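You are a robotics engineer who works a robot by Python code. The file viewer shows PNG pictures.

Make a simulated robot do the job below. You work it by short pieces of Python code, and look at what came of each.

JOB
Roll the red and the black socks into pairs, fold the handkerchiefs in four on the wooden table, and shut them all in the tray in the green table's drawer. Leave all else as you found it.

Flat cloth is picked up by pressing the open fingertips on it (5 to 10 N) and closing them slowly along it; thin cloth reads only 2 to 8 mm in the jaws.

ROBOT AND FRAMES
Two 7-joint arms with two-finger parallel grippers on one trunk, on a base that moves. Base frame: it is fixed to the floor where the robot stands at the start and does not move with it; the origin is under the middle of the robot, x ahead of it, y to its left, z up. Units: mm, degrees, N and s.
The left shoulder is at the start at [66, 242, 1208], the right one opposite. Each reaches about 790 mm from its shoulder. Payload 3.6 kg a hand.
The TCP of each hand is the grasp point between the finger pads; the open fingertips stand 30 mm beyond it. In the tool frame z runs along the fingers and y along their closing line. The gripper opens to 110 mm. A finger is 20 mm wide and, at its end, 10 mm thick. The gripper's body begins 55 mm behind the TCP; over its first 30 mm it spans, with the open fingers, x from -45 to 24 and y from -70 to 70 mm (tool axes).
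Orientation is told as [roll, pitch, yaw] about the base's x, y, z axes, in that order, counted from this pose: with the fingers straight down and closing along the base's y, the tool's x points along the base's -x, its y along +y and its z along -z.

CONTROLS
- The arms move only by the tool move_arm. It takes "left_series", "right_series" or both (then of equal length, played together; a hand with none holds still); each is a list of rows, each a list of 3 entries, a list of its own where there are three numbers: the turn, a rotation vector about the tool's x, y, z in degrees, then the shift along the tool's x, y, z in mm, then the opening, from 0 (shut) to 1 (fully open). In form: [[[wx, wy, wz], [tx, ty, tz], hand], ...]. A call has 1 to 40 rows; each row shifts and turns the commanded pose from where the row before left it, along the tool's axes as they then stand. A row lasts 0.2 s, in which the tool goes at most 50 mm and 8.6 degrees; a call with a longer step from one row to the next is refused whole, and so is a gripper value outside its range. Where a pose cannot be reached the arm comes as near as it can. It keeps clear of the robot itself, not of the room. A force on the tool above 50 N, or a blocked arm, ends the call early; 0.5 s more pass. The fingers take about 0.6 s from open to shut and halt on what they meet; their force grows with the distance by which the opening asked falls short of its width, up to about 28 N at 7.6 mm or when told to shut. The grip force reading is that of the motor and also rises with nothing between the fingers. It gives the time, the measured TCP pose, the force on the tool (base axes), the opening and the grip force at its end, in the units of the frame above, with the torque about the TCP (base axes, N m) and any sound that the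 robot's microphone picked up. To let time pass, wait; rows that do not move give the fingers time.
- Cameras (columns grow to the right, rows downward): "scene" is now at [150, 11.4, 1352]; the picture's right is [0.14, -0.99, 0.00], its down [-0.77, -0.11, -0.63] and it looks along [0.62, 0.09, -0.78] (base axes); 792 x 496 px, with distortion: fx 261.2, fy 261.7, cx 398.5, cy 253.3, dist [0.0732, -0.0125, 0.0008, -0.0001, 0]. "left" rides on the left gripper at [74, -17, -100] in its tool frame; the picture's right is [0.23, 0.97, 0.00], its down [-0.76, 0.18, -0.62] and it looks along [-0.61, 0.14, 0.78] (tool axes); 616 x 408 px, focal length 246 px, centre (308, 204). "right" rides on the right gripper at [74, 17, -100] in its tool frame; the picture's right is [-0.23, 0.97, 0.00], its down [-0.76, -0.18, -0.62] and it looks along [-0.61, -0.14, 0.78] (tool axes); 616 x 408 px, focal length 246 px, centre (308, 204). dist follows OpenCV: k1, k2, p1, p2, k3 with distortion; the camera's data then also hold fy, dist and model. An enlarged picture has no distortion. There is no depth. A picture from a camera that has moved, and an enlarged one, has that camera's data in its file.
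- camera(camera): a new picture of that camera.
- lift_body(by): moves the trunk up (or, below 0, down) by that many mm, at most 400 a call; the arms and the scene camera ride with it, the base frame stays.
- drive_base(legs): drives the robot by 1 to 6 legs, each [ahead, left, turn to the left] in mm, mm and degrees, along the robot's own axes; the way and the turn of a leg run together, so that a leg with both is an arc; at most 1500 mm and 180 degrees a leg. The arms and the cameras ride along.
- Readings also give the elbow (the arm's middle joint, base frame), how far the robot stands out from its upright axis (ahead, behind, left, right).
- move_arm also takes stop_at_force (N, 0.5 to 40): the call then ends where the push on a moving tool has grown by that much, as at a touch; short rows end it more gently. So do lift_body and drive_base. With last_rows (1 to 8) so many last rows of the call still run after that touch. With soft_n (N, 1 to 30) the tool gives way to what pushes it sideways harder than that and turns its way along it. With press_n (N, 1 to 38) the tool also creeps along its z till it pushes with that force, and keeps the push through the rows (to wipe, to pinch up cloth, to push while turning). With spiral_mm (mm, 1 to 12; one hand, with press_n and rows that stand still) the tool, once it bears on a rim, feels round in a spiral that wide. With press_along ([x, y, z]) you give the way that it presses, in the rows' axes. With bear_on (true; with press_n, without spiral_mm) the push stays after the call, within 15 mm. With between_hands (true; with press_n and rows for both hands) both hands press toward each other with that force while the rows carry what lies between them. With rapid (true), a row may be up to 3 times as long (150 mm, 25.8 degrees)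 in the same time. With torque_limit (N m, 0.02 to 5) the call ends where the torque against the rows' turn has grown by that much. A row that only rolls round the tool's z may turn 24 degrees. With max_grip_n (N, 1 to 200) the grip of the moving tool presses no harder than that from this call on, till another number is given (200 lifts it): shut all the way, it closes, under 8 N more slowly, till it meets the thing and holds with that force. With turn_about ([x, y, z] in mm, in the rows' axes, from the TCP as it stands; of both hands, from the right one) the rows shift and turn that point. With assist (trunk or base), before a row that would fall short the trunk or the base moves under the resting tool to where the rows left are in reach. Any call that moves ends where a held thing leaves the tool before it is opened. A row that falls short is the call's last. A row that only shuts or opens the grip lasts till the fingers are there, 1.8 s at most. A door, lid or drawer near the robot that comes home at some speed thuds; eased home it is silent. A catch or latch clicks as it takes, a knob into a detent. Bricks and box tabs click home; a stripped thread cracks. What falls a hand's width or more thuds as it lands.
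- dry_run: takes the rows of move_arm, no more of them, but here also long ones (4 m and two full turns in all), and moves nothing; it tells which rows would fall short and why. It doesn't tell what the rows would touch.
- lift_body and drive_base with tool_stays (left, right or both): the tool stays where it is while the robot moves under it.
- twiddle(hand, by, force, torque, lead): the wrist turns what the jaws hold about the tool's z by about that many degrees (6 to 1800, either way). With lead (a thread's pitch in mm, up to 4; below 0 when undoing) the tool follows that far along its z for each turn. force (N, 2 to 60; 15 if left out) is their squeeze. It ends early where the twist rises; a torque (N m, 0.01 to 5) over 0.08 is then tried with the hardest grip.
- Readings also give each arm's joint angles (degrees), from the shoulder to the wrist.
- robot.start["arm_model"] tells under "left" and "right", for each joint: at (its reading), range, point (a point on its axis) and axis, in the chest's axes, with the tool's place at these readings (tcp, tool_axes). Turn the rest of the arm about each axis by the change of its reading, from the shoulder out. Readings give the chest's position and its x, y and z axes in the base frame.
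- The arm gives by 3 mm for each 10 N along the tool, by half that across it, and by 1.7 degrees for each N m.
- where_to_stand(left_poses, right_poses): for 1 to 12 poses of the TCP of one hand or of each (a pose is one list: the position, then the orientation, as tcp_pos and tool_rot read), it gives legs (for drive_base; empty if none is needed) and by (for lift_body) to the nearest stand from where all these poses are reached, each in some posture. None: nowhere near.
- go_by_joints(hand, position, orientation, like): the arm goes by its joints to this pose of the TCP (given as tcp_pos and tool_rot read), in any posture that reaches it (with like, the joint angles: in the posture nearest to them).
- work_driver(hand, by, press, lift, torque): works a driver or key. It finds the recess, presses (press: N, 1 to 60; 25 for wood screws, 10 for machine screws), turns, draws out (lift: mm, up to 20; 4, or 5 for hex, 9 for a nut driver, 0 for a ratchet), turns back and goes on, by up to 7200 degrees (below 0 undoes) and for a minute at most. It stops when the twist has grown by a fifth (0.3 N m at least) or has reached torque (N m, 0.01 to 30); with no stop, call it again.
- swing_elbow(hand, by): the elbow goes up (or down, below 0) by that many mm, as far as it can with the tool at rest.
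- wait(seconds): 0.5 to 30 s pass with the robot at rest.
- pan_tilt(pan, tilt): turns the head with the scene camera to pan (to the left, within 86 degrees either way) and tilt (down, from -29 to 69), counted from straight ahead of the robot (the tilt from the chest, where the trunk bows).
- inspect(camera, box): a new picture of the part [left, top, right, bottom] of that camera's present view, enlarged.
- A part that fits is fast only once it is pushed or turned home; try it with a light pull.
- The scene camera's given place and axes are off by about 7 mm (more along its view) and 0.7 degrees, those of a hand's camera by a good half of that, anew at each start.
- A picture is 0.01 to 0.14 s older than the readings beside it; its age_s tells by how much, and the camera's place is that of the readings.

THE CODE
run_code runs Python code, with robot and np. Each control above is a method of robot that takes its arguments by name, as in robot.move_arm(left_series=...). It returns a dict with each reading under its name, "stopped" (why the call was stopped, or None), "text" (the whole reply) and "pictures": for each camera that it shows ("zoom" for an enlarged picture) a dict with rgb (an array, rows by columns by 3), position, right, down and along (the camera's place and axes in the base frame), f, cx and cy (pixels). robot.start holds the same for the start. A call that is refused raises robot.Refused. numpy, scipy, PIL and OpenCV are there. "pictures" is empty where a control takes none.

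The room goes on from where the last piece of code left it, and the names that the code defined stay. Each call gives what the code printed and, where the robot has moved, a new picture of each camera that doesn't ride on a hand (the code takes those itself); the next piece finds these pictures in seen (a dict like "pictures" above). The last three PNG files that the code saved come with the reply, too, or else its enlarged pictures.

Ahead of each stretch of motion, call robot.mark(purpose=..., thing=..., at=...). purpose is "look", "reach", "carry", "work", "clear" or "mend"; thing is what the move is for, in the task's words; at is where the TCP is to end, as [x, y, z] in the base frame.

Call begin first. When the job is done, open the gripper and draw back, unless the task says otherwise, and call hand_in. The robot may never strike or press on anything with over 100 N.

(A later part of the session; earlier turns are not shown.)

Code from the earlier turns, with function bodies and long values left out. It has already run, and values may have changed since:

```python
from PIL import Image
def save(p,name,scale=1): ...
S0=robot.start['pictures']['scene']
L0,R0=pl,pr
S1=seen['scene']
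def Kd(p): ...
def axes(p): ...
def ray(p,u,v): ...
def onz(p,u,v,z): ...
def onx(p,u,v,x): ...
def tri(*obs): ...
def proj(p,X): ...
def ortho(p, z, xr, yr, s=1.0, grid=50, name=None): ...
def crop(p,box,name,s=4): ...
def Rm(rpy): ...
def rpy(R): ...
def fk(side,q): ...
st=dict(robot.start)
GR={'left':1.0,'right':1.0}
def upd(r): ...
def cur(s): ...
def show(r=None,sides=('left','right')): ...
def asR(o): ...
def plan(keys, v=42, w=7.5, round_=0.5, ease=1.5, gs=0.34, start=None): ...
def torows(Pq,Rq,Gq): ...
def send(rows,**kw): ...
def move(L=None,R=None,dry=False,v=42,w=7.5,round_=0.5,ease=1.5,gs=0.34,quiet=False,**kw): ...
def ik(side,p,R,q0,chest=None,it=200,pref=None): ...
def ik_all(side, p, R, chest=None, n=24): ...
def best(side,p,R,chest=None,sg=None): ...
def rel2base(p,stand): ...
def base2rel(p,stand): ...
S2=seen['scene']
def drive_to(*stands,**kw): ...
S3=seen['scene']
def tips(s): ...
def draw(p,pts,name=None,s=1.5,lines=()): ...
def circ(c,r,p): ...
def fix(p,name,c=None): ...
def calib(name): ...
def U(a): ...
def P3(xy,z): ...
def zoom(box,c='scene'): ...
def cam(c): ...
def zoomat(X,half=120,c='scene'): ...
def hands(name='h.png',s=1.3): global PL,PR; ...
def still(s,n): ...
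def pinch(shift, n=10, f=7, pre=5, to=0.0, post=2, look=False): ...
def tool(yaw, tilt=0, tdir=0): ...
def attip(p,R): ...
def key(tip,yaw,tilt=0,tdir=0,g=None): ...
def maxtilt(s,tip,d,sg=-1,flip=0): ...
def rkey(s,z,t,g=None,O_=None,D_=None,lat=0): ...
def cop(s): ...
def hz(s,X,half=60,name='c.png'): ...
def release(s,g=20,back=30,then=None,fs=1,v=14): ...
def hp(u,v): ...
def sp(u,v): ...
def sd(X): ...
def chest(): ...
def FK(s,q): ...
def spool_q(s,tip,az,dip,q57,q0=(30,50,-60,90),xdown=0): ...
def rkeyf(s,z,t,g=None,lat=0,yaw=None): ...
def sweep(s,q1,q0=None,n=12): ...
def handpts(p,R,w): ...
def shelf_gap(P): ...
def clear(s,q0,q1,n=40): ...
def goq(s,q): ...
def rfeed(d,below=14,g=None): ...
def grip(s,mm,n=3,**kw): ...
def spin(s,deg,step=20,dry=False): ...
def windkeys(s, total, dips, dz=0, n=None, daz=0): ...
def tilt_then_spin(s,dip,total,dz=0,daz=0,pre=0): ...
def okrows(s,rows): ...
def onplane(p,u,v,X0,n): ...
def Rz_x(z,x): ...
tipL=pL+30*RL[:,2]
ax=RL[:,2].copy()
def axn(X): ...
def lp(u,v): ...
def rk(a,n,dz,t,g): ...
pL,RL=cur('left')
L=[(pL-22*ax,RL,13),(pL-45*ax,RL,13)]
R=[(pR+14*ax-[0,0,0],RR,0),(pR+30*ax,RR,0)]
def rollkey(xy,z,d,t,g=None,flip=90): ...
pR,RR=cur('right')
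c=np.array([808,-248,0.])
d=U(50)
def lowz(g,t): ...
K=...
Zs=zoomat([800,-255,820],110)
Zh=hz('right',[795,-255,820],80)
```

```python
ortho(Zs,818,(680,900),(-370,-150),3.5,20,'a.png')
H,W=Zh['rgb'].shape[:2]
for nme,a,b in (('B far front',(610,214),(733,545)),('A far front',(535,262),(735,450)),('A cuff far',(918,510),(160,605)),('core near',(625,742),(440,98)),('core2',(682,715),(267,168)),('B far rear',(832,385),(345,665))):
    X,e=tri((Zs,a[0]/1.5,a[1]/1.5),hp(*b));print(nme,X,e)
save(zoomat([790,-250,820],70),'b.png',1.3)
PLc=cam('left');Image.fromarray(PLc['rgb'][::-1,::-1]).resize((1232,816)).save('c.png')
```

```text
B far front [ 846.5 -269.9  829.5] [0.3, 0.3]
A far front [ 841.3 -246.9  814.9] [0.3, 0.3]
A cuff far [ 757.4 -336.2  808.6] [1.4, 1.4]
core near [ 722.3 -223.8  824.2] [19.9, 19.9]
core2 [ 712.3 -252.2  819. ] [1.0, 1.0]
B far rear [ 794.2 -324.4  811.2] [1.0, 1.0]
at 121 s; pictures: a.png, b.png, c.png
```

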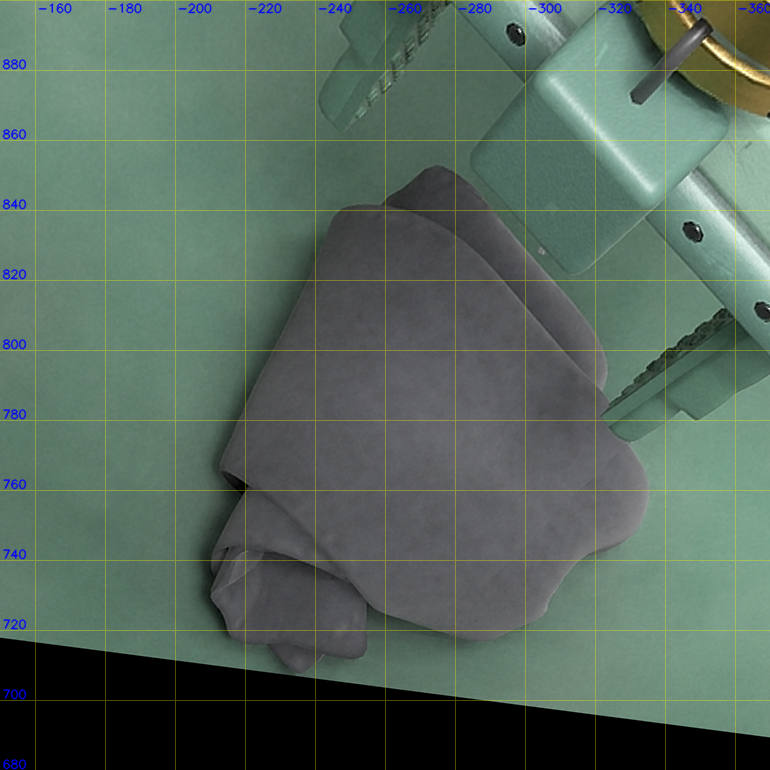

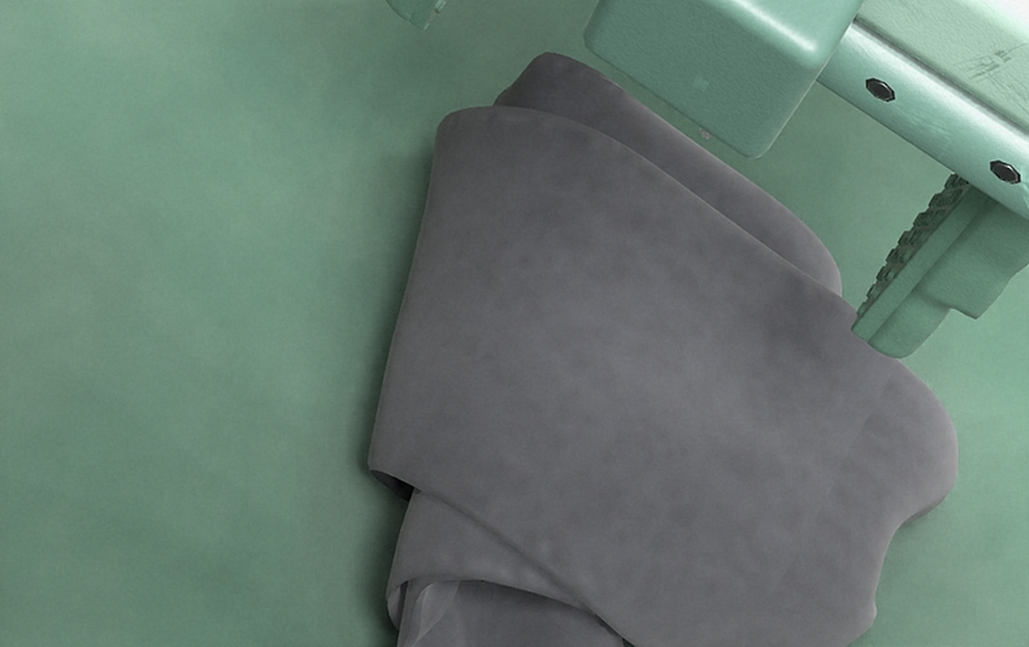

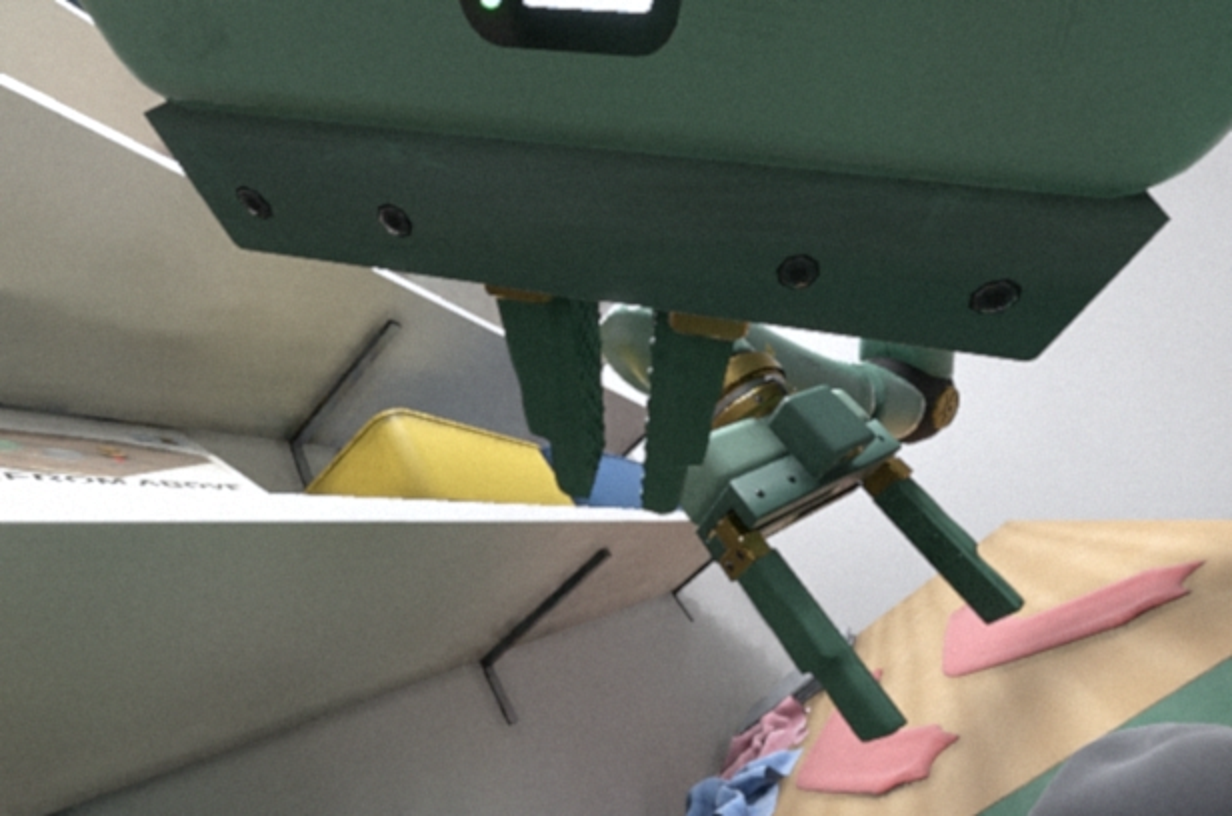

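```python
S0f,S1f,S2f,S3f=[fix(p,'scene') for p in (S0,S1,S2,S3)]
R0f=fix(R0,'right');L0f=fix(L0,'left')
robot.mark(purpose='reach',thing='drawer handle',at=[600,190,710])
drive_to((205,-200,0))
r=upd(robot.pan_tilt(pan=30,tilt=50))
S4=cam('scene')
```

```text
L [589.4, -152.1, 1016.4] [83.5, -43.0, -135.7] F [-0.8, -0.8, -0.1] w 13.5 g 0.1 q [24, 47, -55, 139, 163, 30, 174] el [352, 255, 992]
R [590.5, -315.7, 930.6] [-5.1, 0.1, 143.2] F [0.0, 0.2, -0.4] w 90.0 g 0.2 q [54, 33, -60, 124, 109, -135, -18] el [489, -589, 1032]
t 123.4 stopped None []
[207.9, -197.1, 0.7] [254.2, -198.8, 1210.3]
at 125 s; pictures: scene
```

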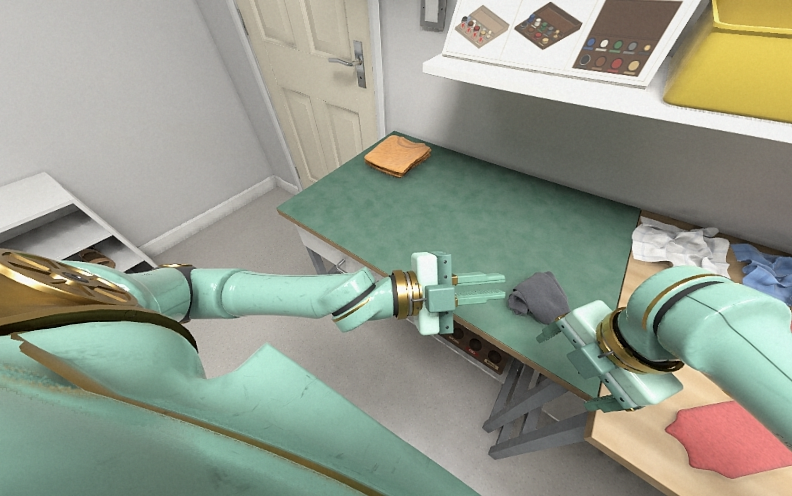

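```python
print('handle L root',tri((S0f,351,237),(S1f,163,377),(S4,345,260)))
print('handle L',tri((S0f,349,244.5),(S1f,162,390),(S4,338,267)))
print('edge',onz(S0f,281,208.5,800.5),onz(S0f,470,241.5,800.5),onz(S3f,100,486,800.5),onz(S3f,567,459,800.5),onz(S4,277,208,800.5))
crop(S3f,(140,440,320,496),'a.png',6);crop(S4,(270,190,400,300),'b.png',6)
def xface(p,u,v,off=0):
    return onplane(p,u,v,np.array([655+off,0,0]),U(-4.9))
for off in (20,30,40): print(off,xface(S0f,297,240,off),xface(S0f,463,228,off),xface(S0f,351,237,off),xface(S0f,393,244,off))
```

```text
handle L root (array([696.9, 260. , 701.6]), [1.6, 2.4, 3.1])
handle L (array([661.7, 258.9, 704.6]), [0.4, 2.7, 2.4])
edge [695.4 465.5 800.5] [ 643.7 -107.4  800.5] [688.7 335.1 800.5] [ 619.6 -397.   800.5] [698.1 509.1 800.5]
20 [716.1 479.5 628.6] [667.8 -83.7 825.8] [697.5 262.  700.9] [685.1 117.8 703.7]
30 [726.9 488.2 615.1] [677.7 -85.5 815.9] [707.9 266.6 688.7] [695.3 119.8 691.5]
40 [737.6 496.9 601.5] [687.5 -87.4 806.1] [718.3 271.3 676.5] [705.4 121.7 679.4]
at 125 s; pictures: a.png, b.png
```

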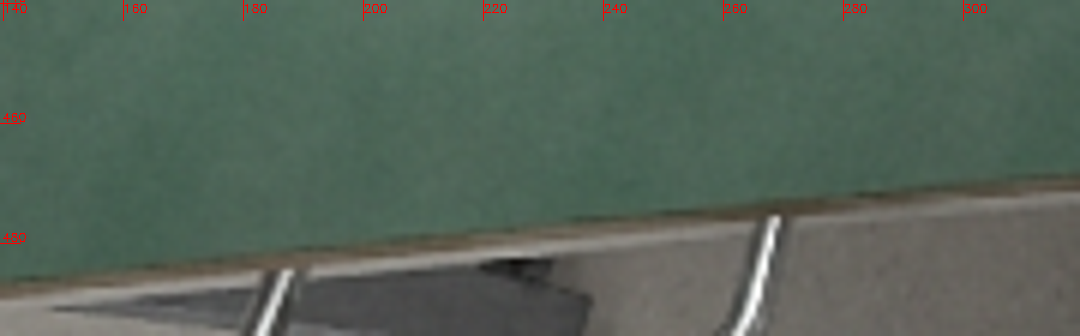

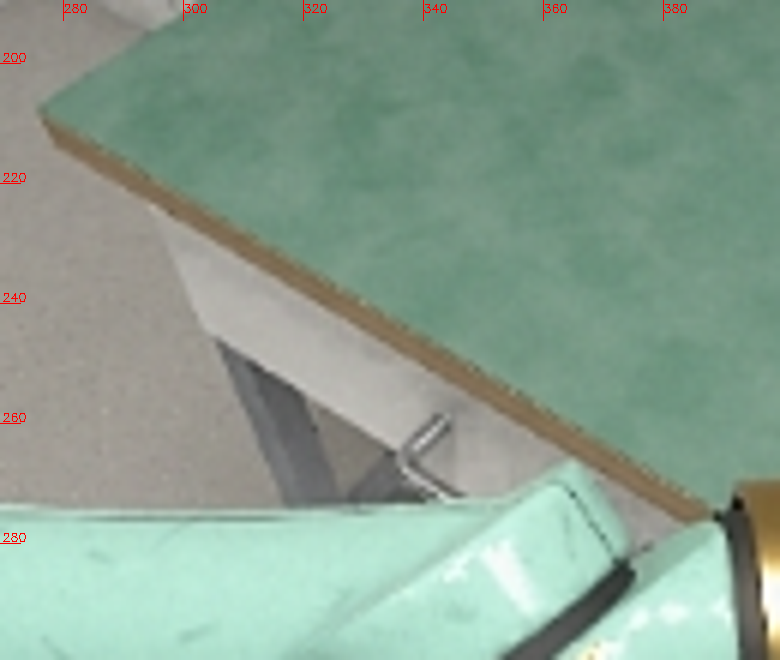

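```python
TH=-5.3;uu=U(TH);vv=U(TH+90);HB=np.array([655,187,703.])
def hR(dip,sg): return Rz_x(uu*np.cos(np.radians(dip))-np.array([0,0,1])*np.sin(np.radians(dip)),sg*vv)
for dip in (25,35):
  for sg in (1,-1):
    R_=hR(dip,sg)
    for back in (0,100,350):
        p=HB-15*R_[:,2]-back*uu
        print(dip,sg,back,[(b[0].round().astype(int).tolist(),round(b[1])) if b else None for b in (best('left',p,R_,sg=1),best('left',p,R_,sg=-1))])
```

```text
25 1 0 [([25, 58, -79, 83, 96, 45, -137], 35), ([20, 57, -70, 83, -65, -41, 64], 61)]
25 1 100 [([-1, 62, -60, 91, 83, 50, -137], 35), ([6, 64, -70, 91, -67, -54, 71], 53)]
25 1 350 [([-29, 62, -66, 84, 52, 89, -138], 34), ([-29, 62, -66, 84, -75, -89, 95], 37)]
25 -1 0 [([20, 57, -70, 83, 94, 41, 43], 61), ([20, 57, -70, 83, -65, -41, -116], 56)]
25 -1 100 [([6, 64, -70, 91, 84, 54, 42], 53), ([6, 64, -70, 91, -67, -54, -109], 53)]
25 -1 350 [([-29, 62, -66, 84, 52, 89, 42], 37), ([-29, 62, -66, 84, -75, -89, -85], 37)]
35 1 0 [([55, 60, -117, 89, 116, 48, -140], 30), ([22, 60, -69, 89, -44, -31, 40], 55)]
35 1 100 [([-27, 26, 7, 98, -123, 15, 49], 39), ([6, 68, -66, 98, -55, -43, 55], 46)]
35 1 350 [([-29, 69, -68, 94, 64, 79, -139], 33), ([-29, 69, -68, 94, -71, -79, 85], 37)]
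35 -1 0 [([22, 60, -69, 89, 121, 31, 24], 43), ([28, 61, -78, 89, -44, -34, -134], 38)]
35 -1 100 [([6, 68, -66, 98, 103, 43, 32], 46), ([6, 68, -66, 98, -55, -43, -125], 46)]
35 -1 350 [([-29, 69, -68, 94, 64, 79, 41], 37), ([-29, 69, -68, 94, -71, -79, -95], 37)]
at 125 s; pictures: none, as the robot has not moved
```

```python
RH=hR(28,-1);ppre=HB-15*RH[:,2]-100*uu+[0,0,15]
qh=best('left',ppre,RH,sg=1)[0];print(qh.round())
def table_gap(P):
    u=P[...,0]-(655+P[...,1]*np.tan(np.radians(5.3)));return np.hypot(np.maximum(-u,0),np.maximum(P[...,2]-801,0))
q0=np.array(st['left_joint angles']);g=[]
for t in np.linspace(0,1,15):
    p,R_,pts=FK('left',q0+(qh-q0)*t);g.append(int(table_gap(handpts(p,R_,14)).min()))
print(g)
if min(g)>40:
    robot.mark(purpose='reach',thing='drawer handle',at=(HB-15*RH[:,2]).tolist())
    goq('left',qh);PL=cam('left');S5=zoomat(HB,120)
    draw(S5,[HB,HB+70*vv,HB-70*vv],'a.png');draw(PL,[HB,HB+70*vv,HB-70*vv],'b.png',2)
```

```text
[  3.  67. -66.  97.  91.  50.  38.]
[164, 147, 125, 95, 64, 37, 18, 11, 16, 25, 36, 49, 63, 78, 95]
at 125 s; pictures: none, as the robot has not moved
```

```python
K=[];p0=cur('left')[0]
for t in (.2,.4,.6,.8,1):
    p,R_,pts=FK('left',q0+(qh-q0)*t);p=p.copy();p[0]=min(p[0],p0[0]+(ppre[0]-p0[0])*min(1,t*1.6))
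    K.append((p,R_,14+36*t))
K[-1]=(ppre,RH,50)
print([int(table_gap(handpts(k[0],k[1],k[2])).min()) for k in K])
r=move(L=K,dry=True,w=8.4)
if 'every row' in r['text']:
    robot.mark(purpose='reach',thing='drawer handle',at=(HB-15*RH[:,2]).tolist())
    move(L=K,w=8.4);PL=cam('left');S5=zoomat(HB,120)
    draw(S5,[HB,HB+70*vv,HB-70*vv],'a.png');draw(PL,[HB,HB+70*vv,HB-70*vv],'b.png',2)
```

```text
[108, 68, 79, 82, 87]
28 rows: every row is in reach
L [541.9, 196.7, 724.9] [-62.1, 0.2, 84.7] F [0.3, -1.2, -0.2] w 50.5 g 0.0 q [8, 68, -72, 97, 91, 53, 38] el [281, 322, 1065]
t 130.6 stopped None ["left joints allow a turn about the tool's z of: [210.0, -130.0]"]
at 131 s; pictures: scene, a.png, b.png
```

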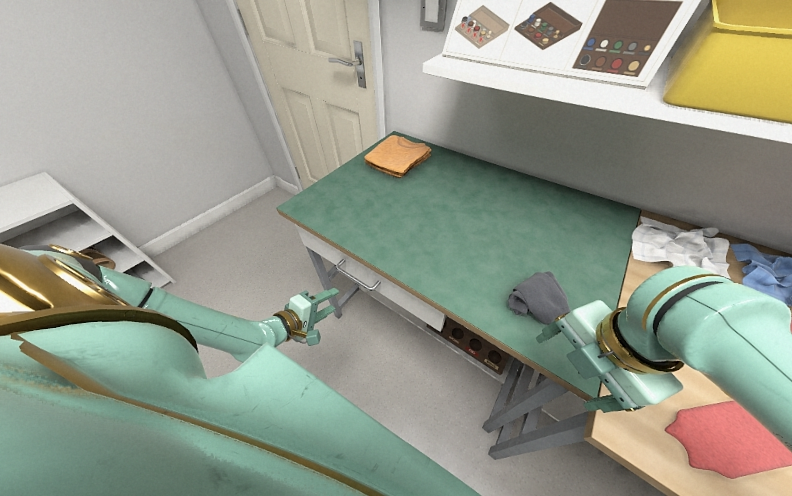

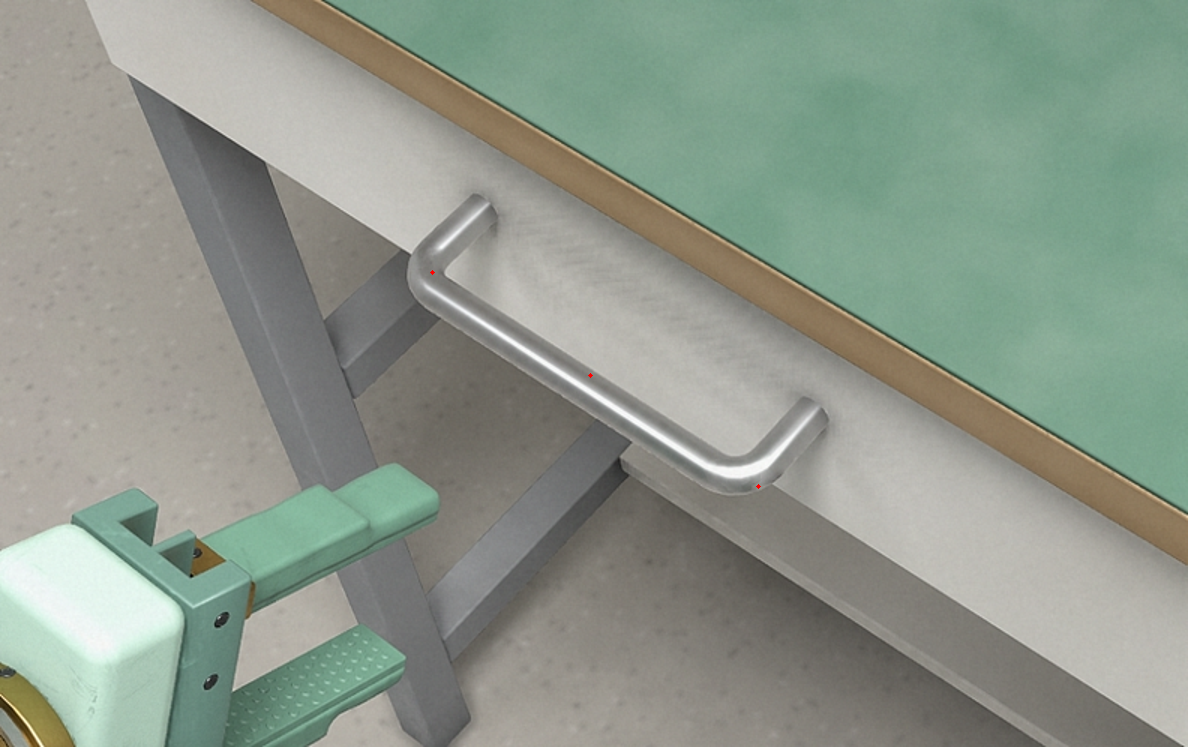

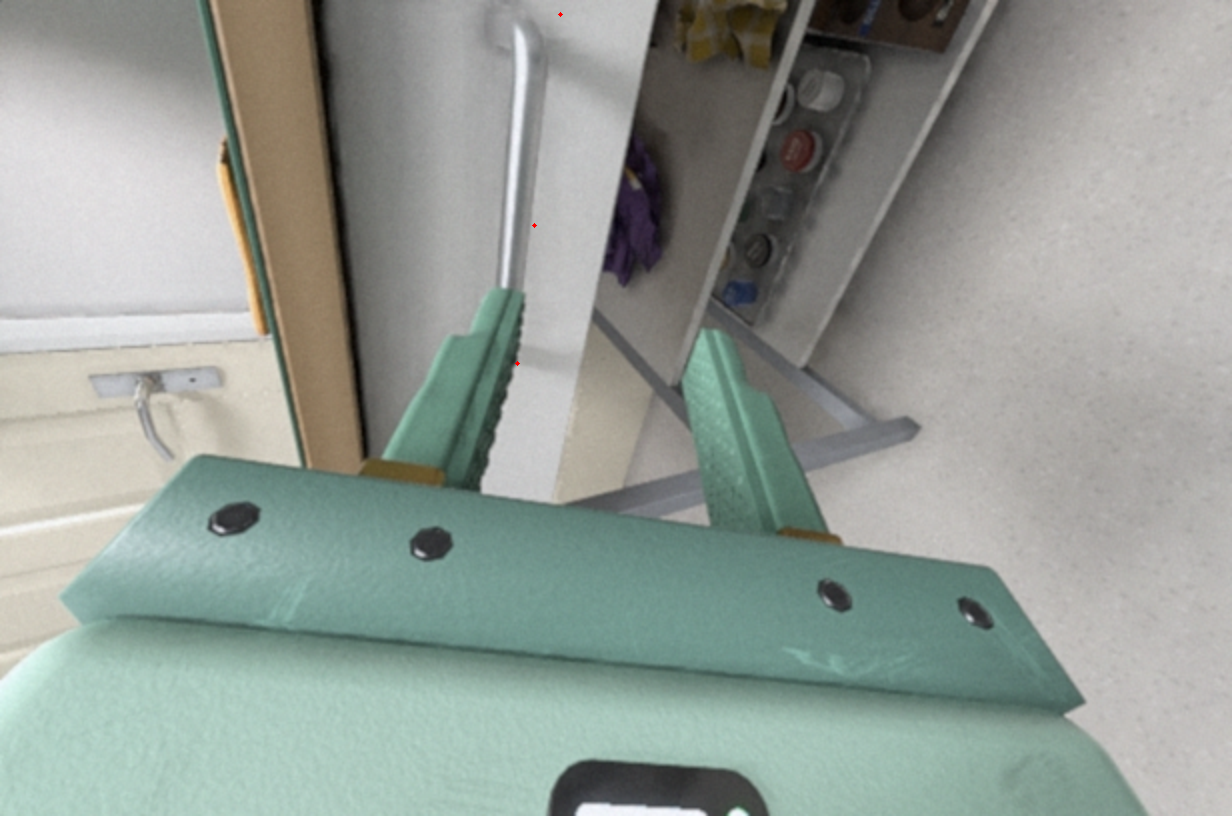

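```python
o,w1=ray(PL,526/2,80/2);_,w2=ray(PL,511/2,280/2);n=np.cross(w1,w2)
A=onplane(S5,425/1.5,287/1.5,o,n);B=onplane(S5,735/1.5,480/1.5,o,n);print(A,B,np.degrees(np.arctan2(*(A-B)[[1,0]])))
print('root',tri((S5,815/1.5,411/1.5),(PL,503/2,28/2)))
HB=(A+B)/2
pg=HB-16*RH[:,2]
print(pg,table_gap(handpts(pg,RH,50)).round())
K=[(pg-45*RH[:,2],RH,44),(pg,RH,40)]
move(L=K,v=[25,14])
grip('left',0)
S5=zoomat(HB,120);save(S5,'a.png',1.2)
```

```text
[650.6 248.2 712.6] [640.7 119.  715.3] 85.5907658620514
root (array([679.2, 119.7, 708.8]), [4.7, 4.7])
[631.6 184.9 721.5] [  0.  31.   0.  31.  56. 100. 123. 163.  56. 100. 123. 163. 113. 146.]
L [632.2, 185.6, 721.7] [-61.8, 0.0, 84.7] F [-0.1, -0.7, -0.3] w 39.5 g 0.0 q [18, 61, -69, 89, 104, 39, 34] el [314, 303, 1037]
t 132.6 stopped None ["left joints allow a turn about the tool's z of: [210.0, -140.0]"]
L [632.0, 185.4, 721.8] [-61.9, 0.4, 85.0] F [1.1, 0.3, 1.4] w 11.8 g 28.8 q [18, 61, -69, 89, 104, 39, 35] el [314, 302, 1037]
t 133.2 stopped None ["left joints allow a turn about the tool's z of: [210.0, -140.0]"]
at 133 s; pictures: scene, a.png
```

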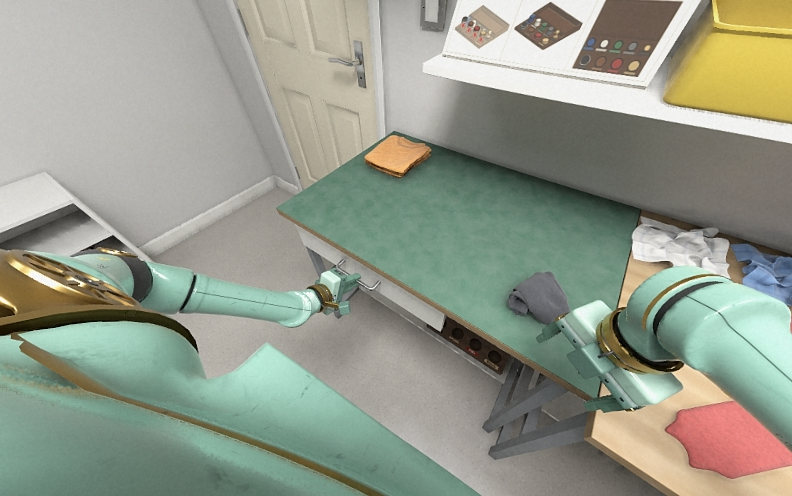

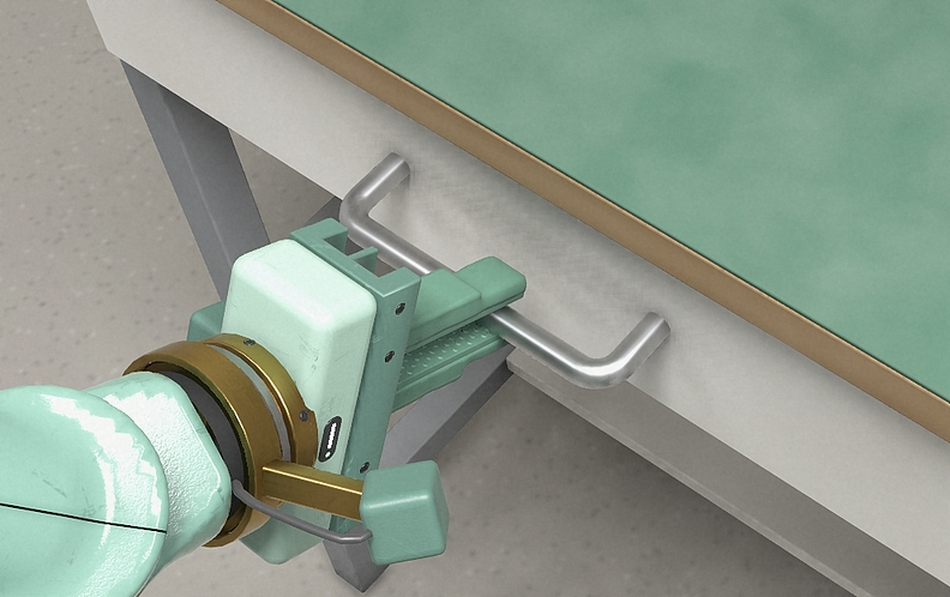

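```python
HG0=cur('left')[0].copy()
robot.mark(purpose='work',thing='drawer',at=(HG0-220*uu).tolist())
move(L=[(HG0-220*uu,)],v=20,soft_n=6,ease=2.5)
S5=zoomat([600,190,700],260);save(S5,'a.png',1.5)
```

```text
L [412.8, 202.2, 720.6] [-62.1, 0.4, 85.0] F [2.3, -7.1, -0.8] w 11.8 g 28.3 q [-9, 70, -74, 99, 74, 72, 39] el [240, 326, 1078]
t 136.5 stopped None ["left joints allow a turn about the tool's z of: [210.0, -130.0]"]
at 137 s; pictures: scene, a.png
```

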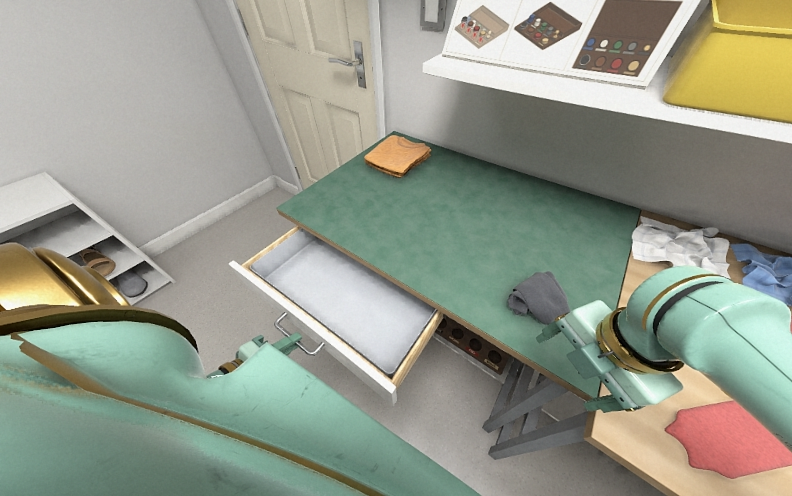

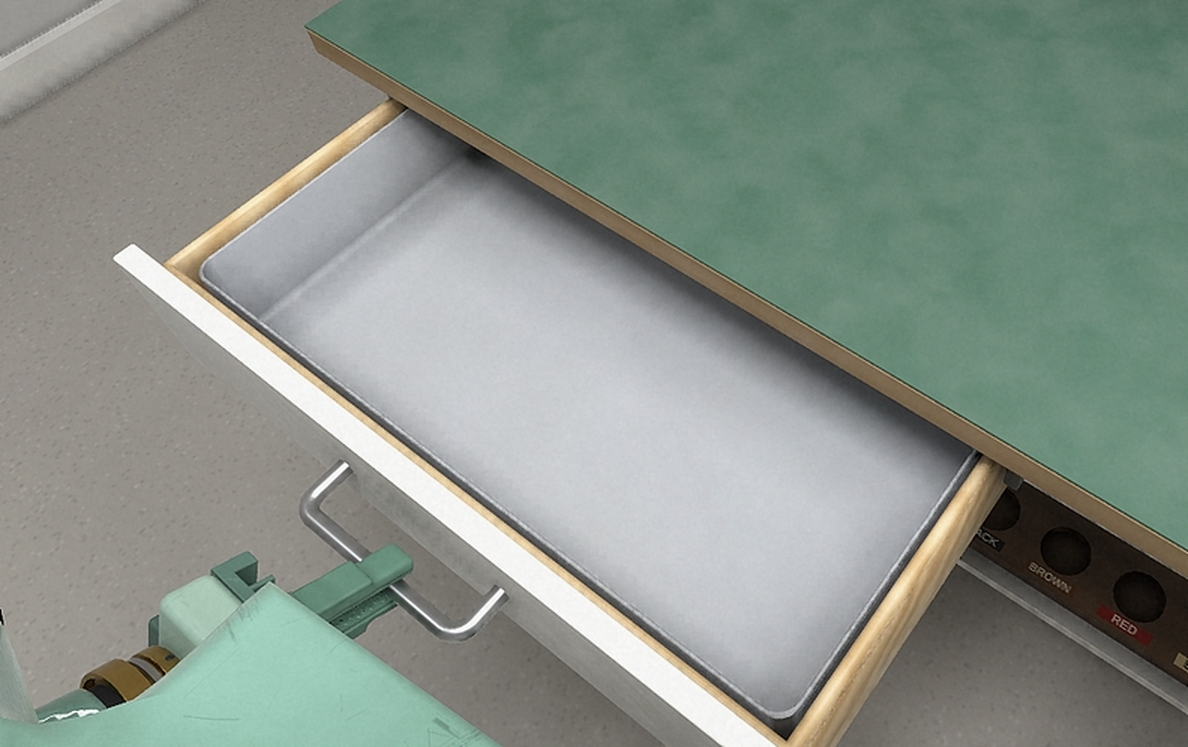

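```python
TH=-4.3;uu=U(TH);vv=U(TH+90)
p=cur('left')[0]
robot.mark(purpose='work',thing='drawer',at=(p-110*uu).tolist())
move(L=[(p-110*uu-1.0*vv,)],v=12,stop_at_force=12)
S5=zoomat([520,190,700],280);save(S5,'a.png',1.5);print((cur('left')[0]-HG0)@uu)
```

```text
L [303.2, 211.1, 719.9] [-62.1, 0.1, 85.2] F [2.9, -2.6, -4.7] w 11.8 g 28.4 q [-22, 67, -76, 92, 59, 90, 37] el [204, 318, 1075]
t 141.4 stopped None ["left joints allow a turn about the tool's z of: [300.0, -140.0]"]
-329.8014251824947
at 141 s; pictures: scene, a.png
```

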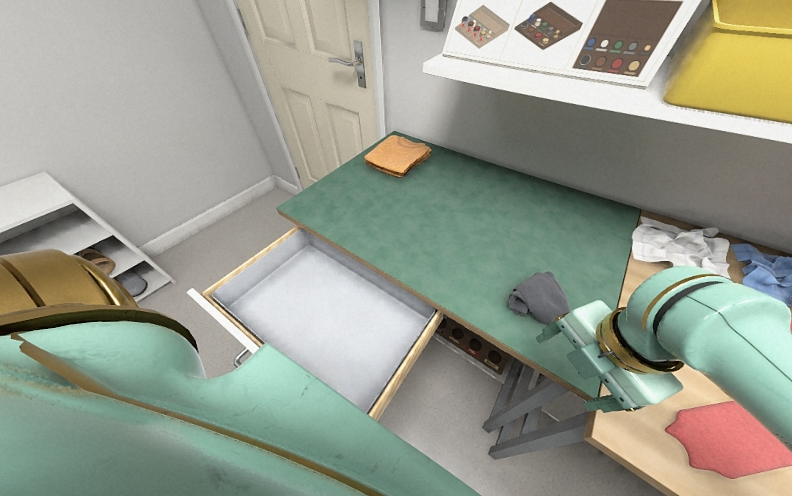

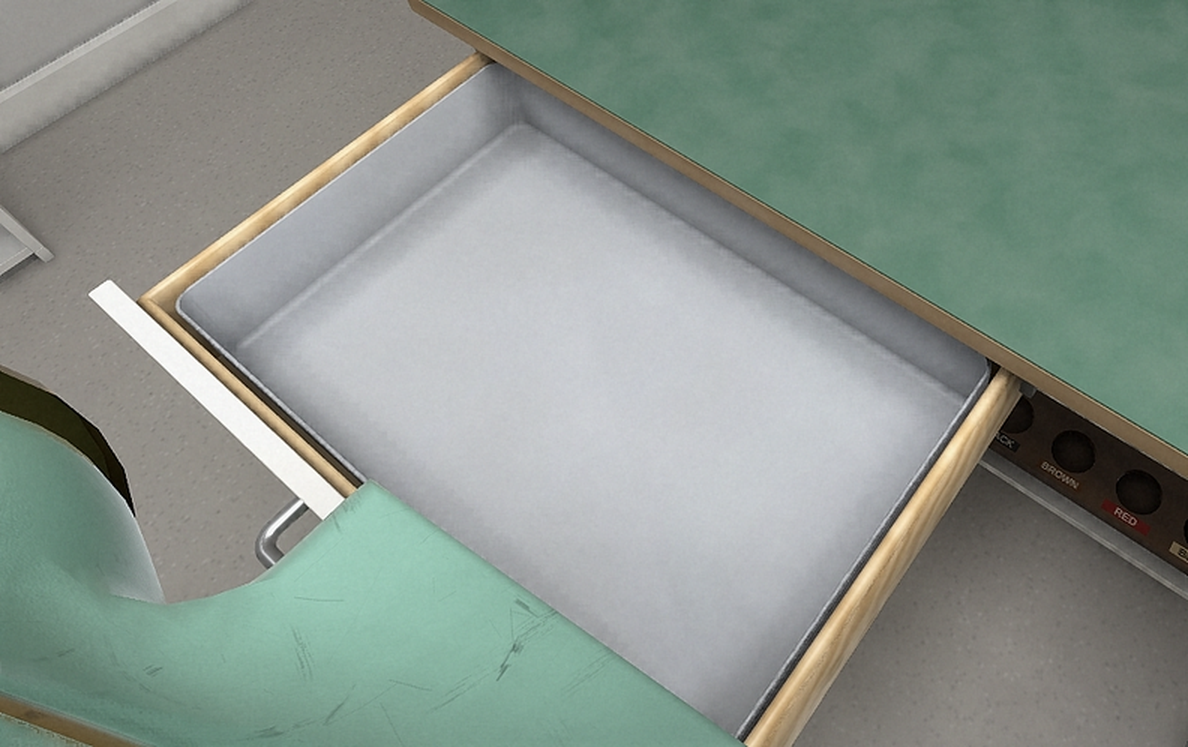

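```python
face=HG0+16*RH[:,2]+38*uu-330*uu
for nme,uv in (('panel top left front',(90,293)),):
    print(nme,onplane(S5,uv[0]/1.5,uv[1]/1.5,face,uu))
for z in (745,755): print(z,'rim',[onz(S5,u/1.5,v/1.5,z) for u,v in ((178,300),(490,66),(988,372),(740,735))])
for z in (660,675,690): print(z,'floor',[onz(S5,u/1.5,v/1.5,z) for u,v in ((240,347),(520,124),(960,398))])
ortho(S3f,803,(500,1300),(-1250,-380),1.1,50,'a.png');ortho(S2f,803,(450,1300),(-1400,-380),1.0,50,'b.png')
r=robot.where_to_stand(left_poses=[[850,-560,832,0,0,40],[640,-570,832,0,0,60]],right_poses=[[930,-880,832,0,0,-20],[700,-930,832,0,0,-20]]);print(r['text'])
for x in (1040,1080,1120):
    r=robot.where_to_stand(left_poses=[[x,-520,828,0,-35,0]],right_poses=[[x,-900,828,0,-35,0]]);print(r['text'])
```

```text
panel top left front [381.5 560.2 705.5]
745 rim [array([408.2, 456.2, 745. ]), array([697.7, 432. , 745. ]), array([655.4, -70.5, 745. ]), array([392.3, -50. , 745. ])]
755 rim [array([407.2, 446.1, 755. ]), array([691.9, 422.4, 755. ]), array([650.3, -71.9, 755. ]), array([391.5, -51.7, 755. ])]
660 floor [array([415.4, 460.5, 660. ]), array([705. , 434.3, 660. ]), array([668.6, -49.8, 660. ])]
675 floor [array([413.8, 447.2, 675. ]), array([697.2, 421.6, 675. ]), array([661.5, -52.1, 675. ])]
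690 floor [array([412.2, 433.9, 690. ]), array([689.4, 408.8, 690. ]), array([654.5, -54.4, 690. ])]
legs: [[150.0, -450.0, 0.0]]
by: -100.0
legs: [[225.0, -525.0, 0.0]]
by: 0.0
legs: [[225.0, -525.0, 0.0]]
by: 0.0
legs: [[225.0, -525.0, 0.0]]
by: 0.0
at 141 s; pictures: scene, a.png, b.png
```

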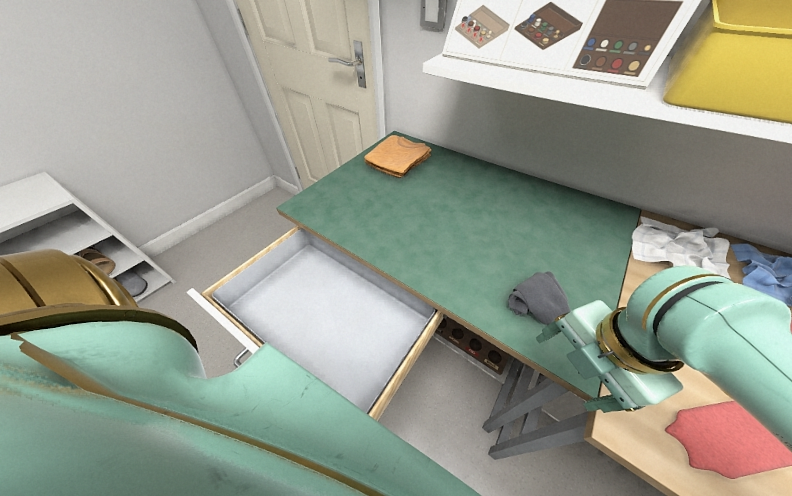

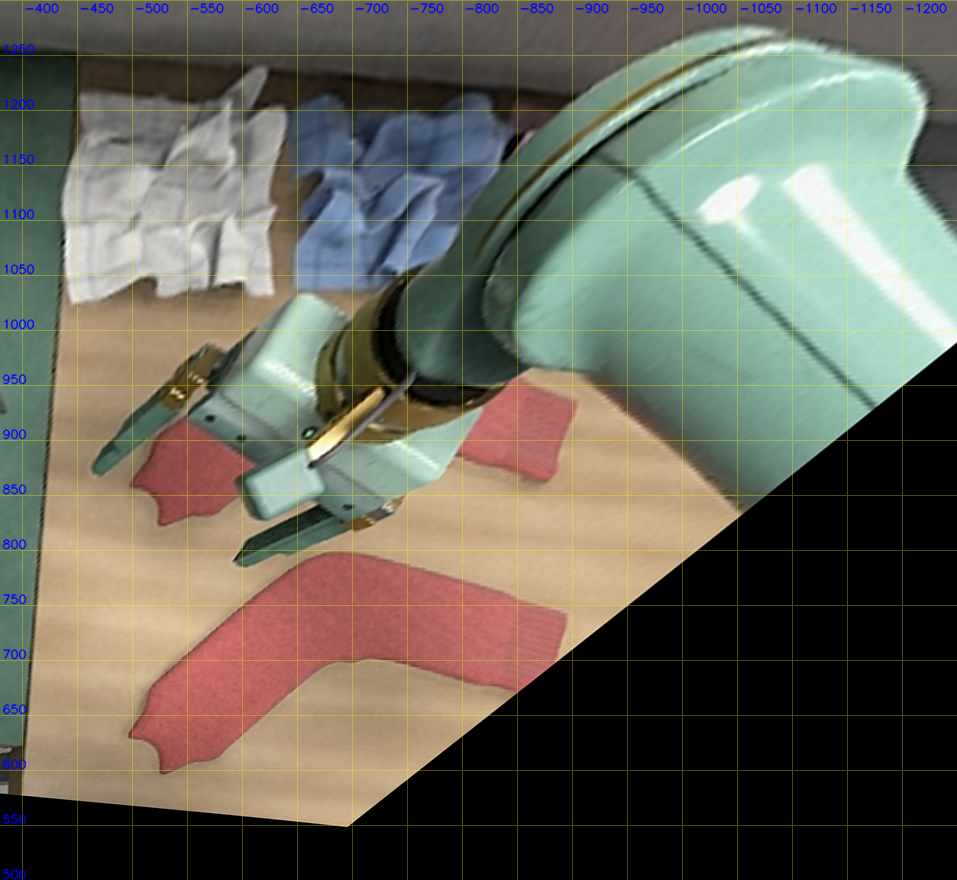

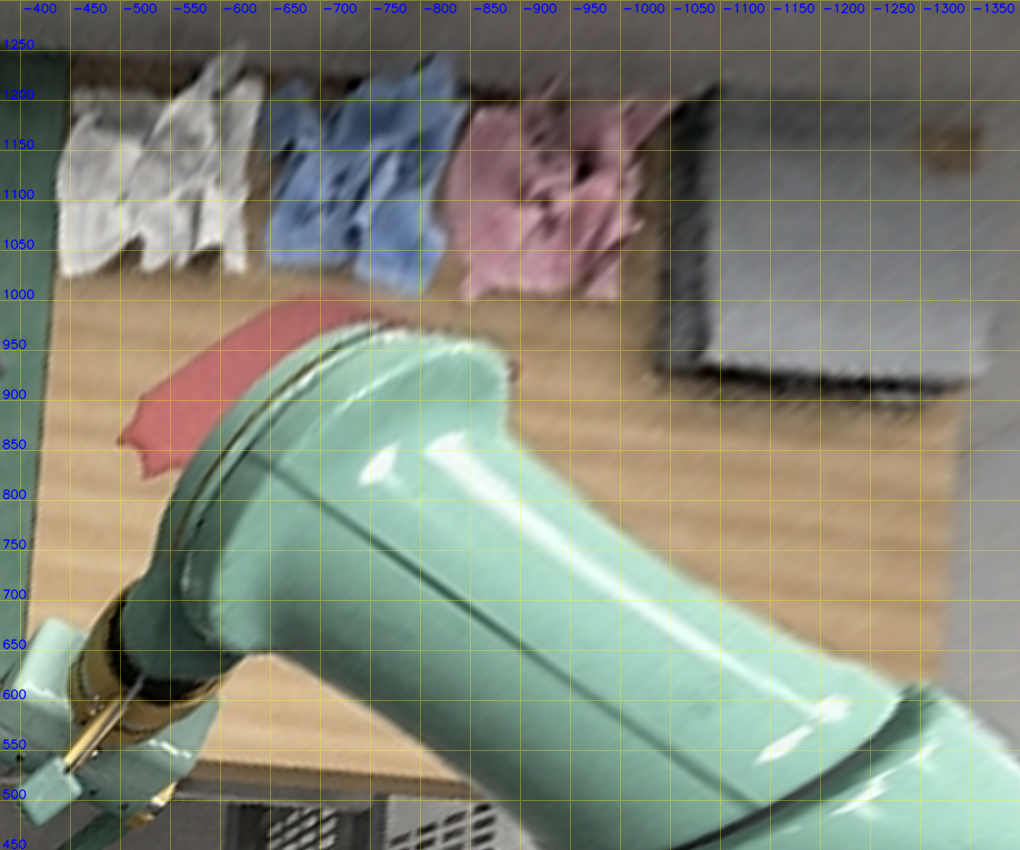

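```python
crop(S2f,(440,190,680,380),'a.png',4);crop(S0f,(660,290,792,440),'b.png',5);crop(R0f,(0,100,140,260),'c.png',5)
print('right leg foot',onz(S2f,529,305,0),onz(S0f,729,423,0),'left leg',onz(S2f,410,374,0),onz(S4,491,459,0))
print('table corners',onz(S2f,607,191,800.5),onz(S2f,418,269.3,800.5),onz(S4,589,434,800.5))
```

```text
right leg foot [  518.4 -1283.7     0. ] [  520.8 -1290.      0. ] left leg [ 592.1 -417.     0. ] [ 582.1 -430.6    0. ]
table corners [  479.5 -1302.4   800.5] [ 559.7 -398.9  800.5] [ 559.9 -396.4  800.5]
at 141 s; pictures: a.png, b.png, c.png
```

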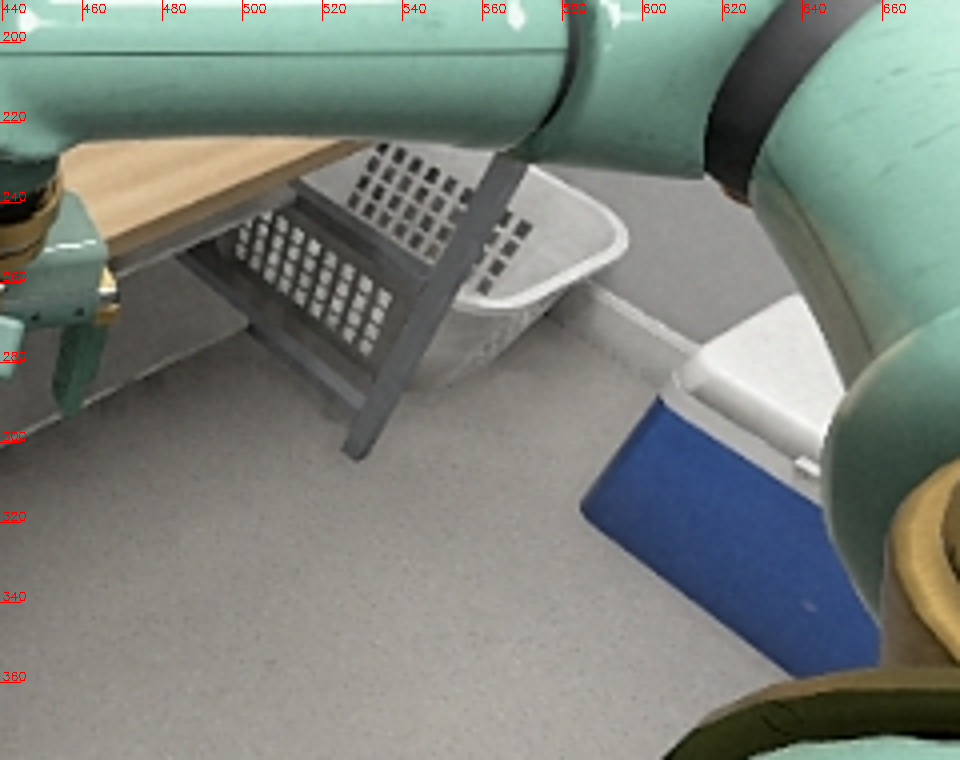

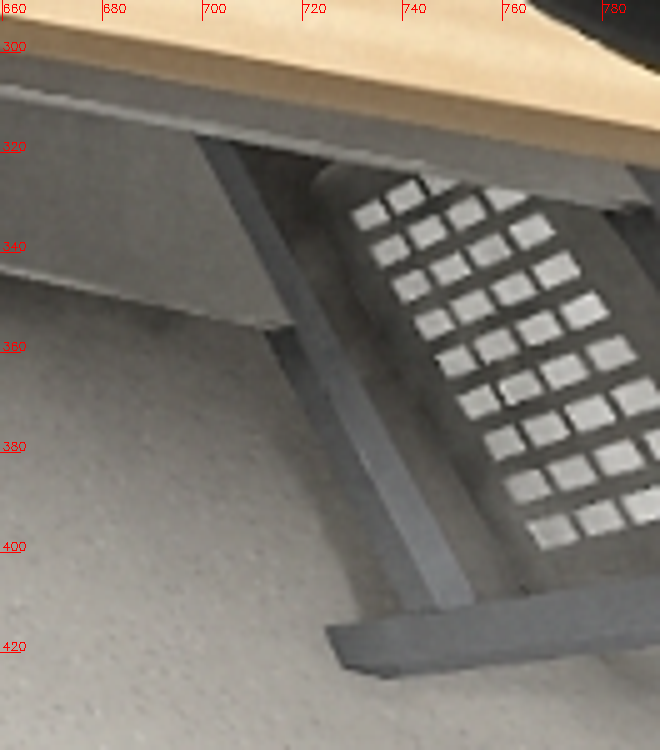

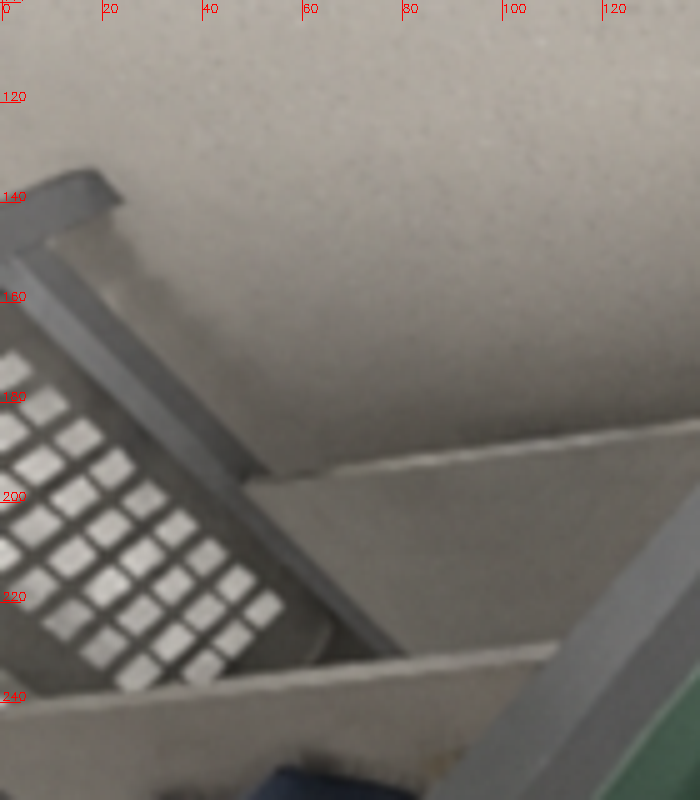

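```python
HG1=cur('left')[0].copy();p=HG1
robot.mark(purpose='clear',thing='drawer handle',at=[290,200,900])
R2=hR(42,-1)
move(L=[(p-4*RH[:,2],RH,40),(p-45*RH[:,2],RH,46),(p+[-45,0,110],R2,56),(p+[-5,-10,190],hR(50,-1),60)],v=[4,20,40,40],gs=0.15)
stand=st['robot x, y, heading']
pl=rel2base([440,230,940],stand);Rl=tool(-136+stand[2])
ql=best('left',pl,Rl,sg=-1)[0];print(ql.round())
q0=np.array(st['left_joint angles'])
for t in np.linspace(0,1,10):
    p,R_,pts=FK('left',q0+(ql-q0)*t);Hh=handpts(p,R_,60);print(p,Hh[:,2].min().round(),shelf_gap(Hh).min().round())
```

```text
L [297.5, 200.6, 911.2] [-39.7, -0.2, 86.0] F [0.0, -0.4, 0.0] w 59.0 g 0.2 q [-36, 110, -82, 144, 71, 92, 24] el [327, 347, 1263]
t 144.9 stopped None ["left joints allow a turn about the tool's z of: [200.0, -150.0]"]
[  72.   51.  -73.  113.  112. -114.  -39.]
[297.5 201.  911.5] 862.0 701.0
[318.3 149.7 876. ] 825.0 684.0
[341.5 101.2 847.1] 795.0 661.0
[367.3  59.1 825.7] 773.0 644.0
[396.7  26.8 812.4] 761.0 632.0
[431.2   6.7 808.2] 760.0 572.0
[472.7  -0.1 815. ] 772.0 501.0
[522.7   5.3 836. ] 799.0 436.0
[581.3  20.  875.9] 843.0 373.0
[645.2  38.4 940.2] 910.0 283.0
at 145 s; pictures: scene
```

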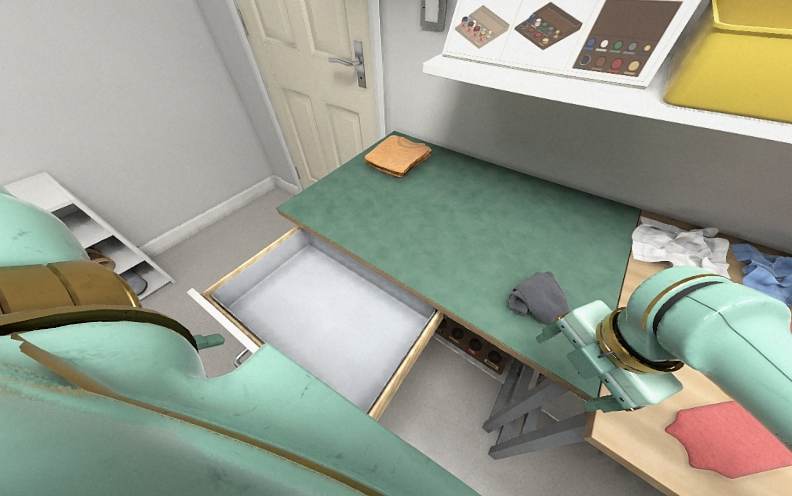

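```python
def pathinfo(s,qa,qb,n=20):
    zs=[];ys=[];g=[];pp=[]
    for t in np.linspace(0,1,n):
        p,R_,pts=FK(s,qa+(qb-qa)*t);Hh=handpts(p,R_,60);zs.append(Hh[:,2].min());ys.append(Hh[:,1].min());g.append(shelf_gap(Hh).min());pp.append(p)
    pp=np.array(pp);d=pp[-1]-pp[0];dev=np.linalg.norm(np.cross(pp-pp[0],d/np.linalg.norm(d)),axis=1).max()
    return 'zmin %.0f ymin %.0f shelf %.0f dev %.0f end %s'%(min(zs),min(ys),min(g),dev,pp[-1])
for qm in ([45,70,-75,120,95,10,-5],[50,75,-70,125,100,0,-10],[55,70,-70,120,105,-20,-15],[40,85,-70,130,95,20,0]):
    qm=np.array(qm,float);print(qm,pathinfo('left',q0,qm),'|',pathinfo('left',qm,ql))
```

```text
[ 45.  70. -75. 120.  95.  10.  -5.] zmin 806 ymin -57 shelf 360 dev 69 end [659.3  -6.  946.4] | zmin 875 ymin -92 shelf 283 dev 60 end [645.2  38.4 940.2]
[ 50.  75. -70. 125. 100.   0. -10.] zmin 822 ymin -51 shelf 320 dev 78 end [ 662.6   -0.5 1006.1] | zmin 891 ymin -77 shelf 283 dev 63 end [645.2  38.4 940.2]
[ 55.  70. -70. 120. 105. -20. -15.] zmin 805 ymin -65 shelf 304 dev 87 end [667.9 -14.9 983.8] | zmin 893 ymin -72 shelf 283 dev 48 end [645.2  38.4 940.2]
[ 40.  85. -70. 130.  95.  20.   0.] zmin 835 ymin 3 shelf 360 dev 60 end [636.2  53.9 999.9] | zmin 882 ymin -58 shelf 283 dev 60 end [645.2  38.4 940.2]
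at 145 s; pictures: none, as the robot has not moved
```

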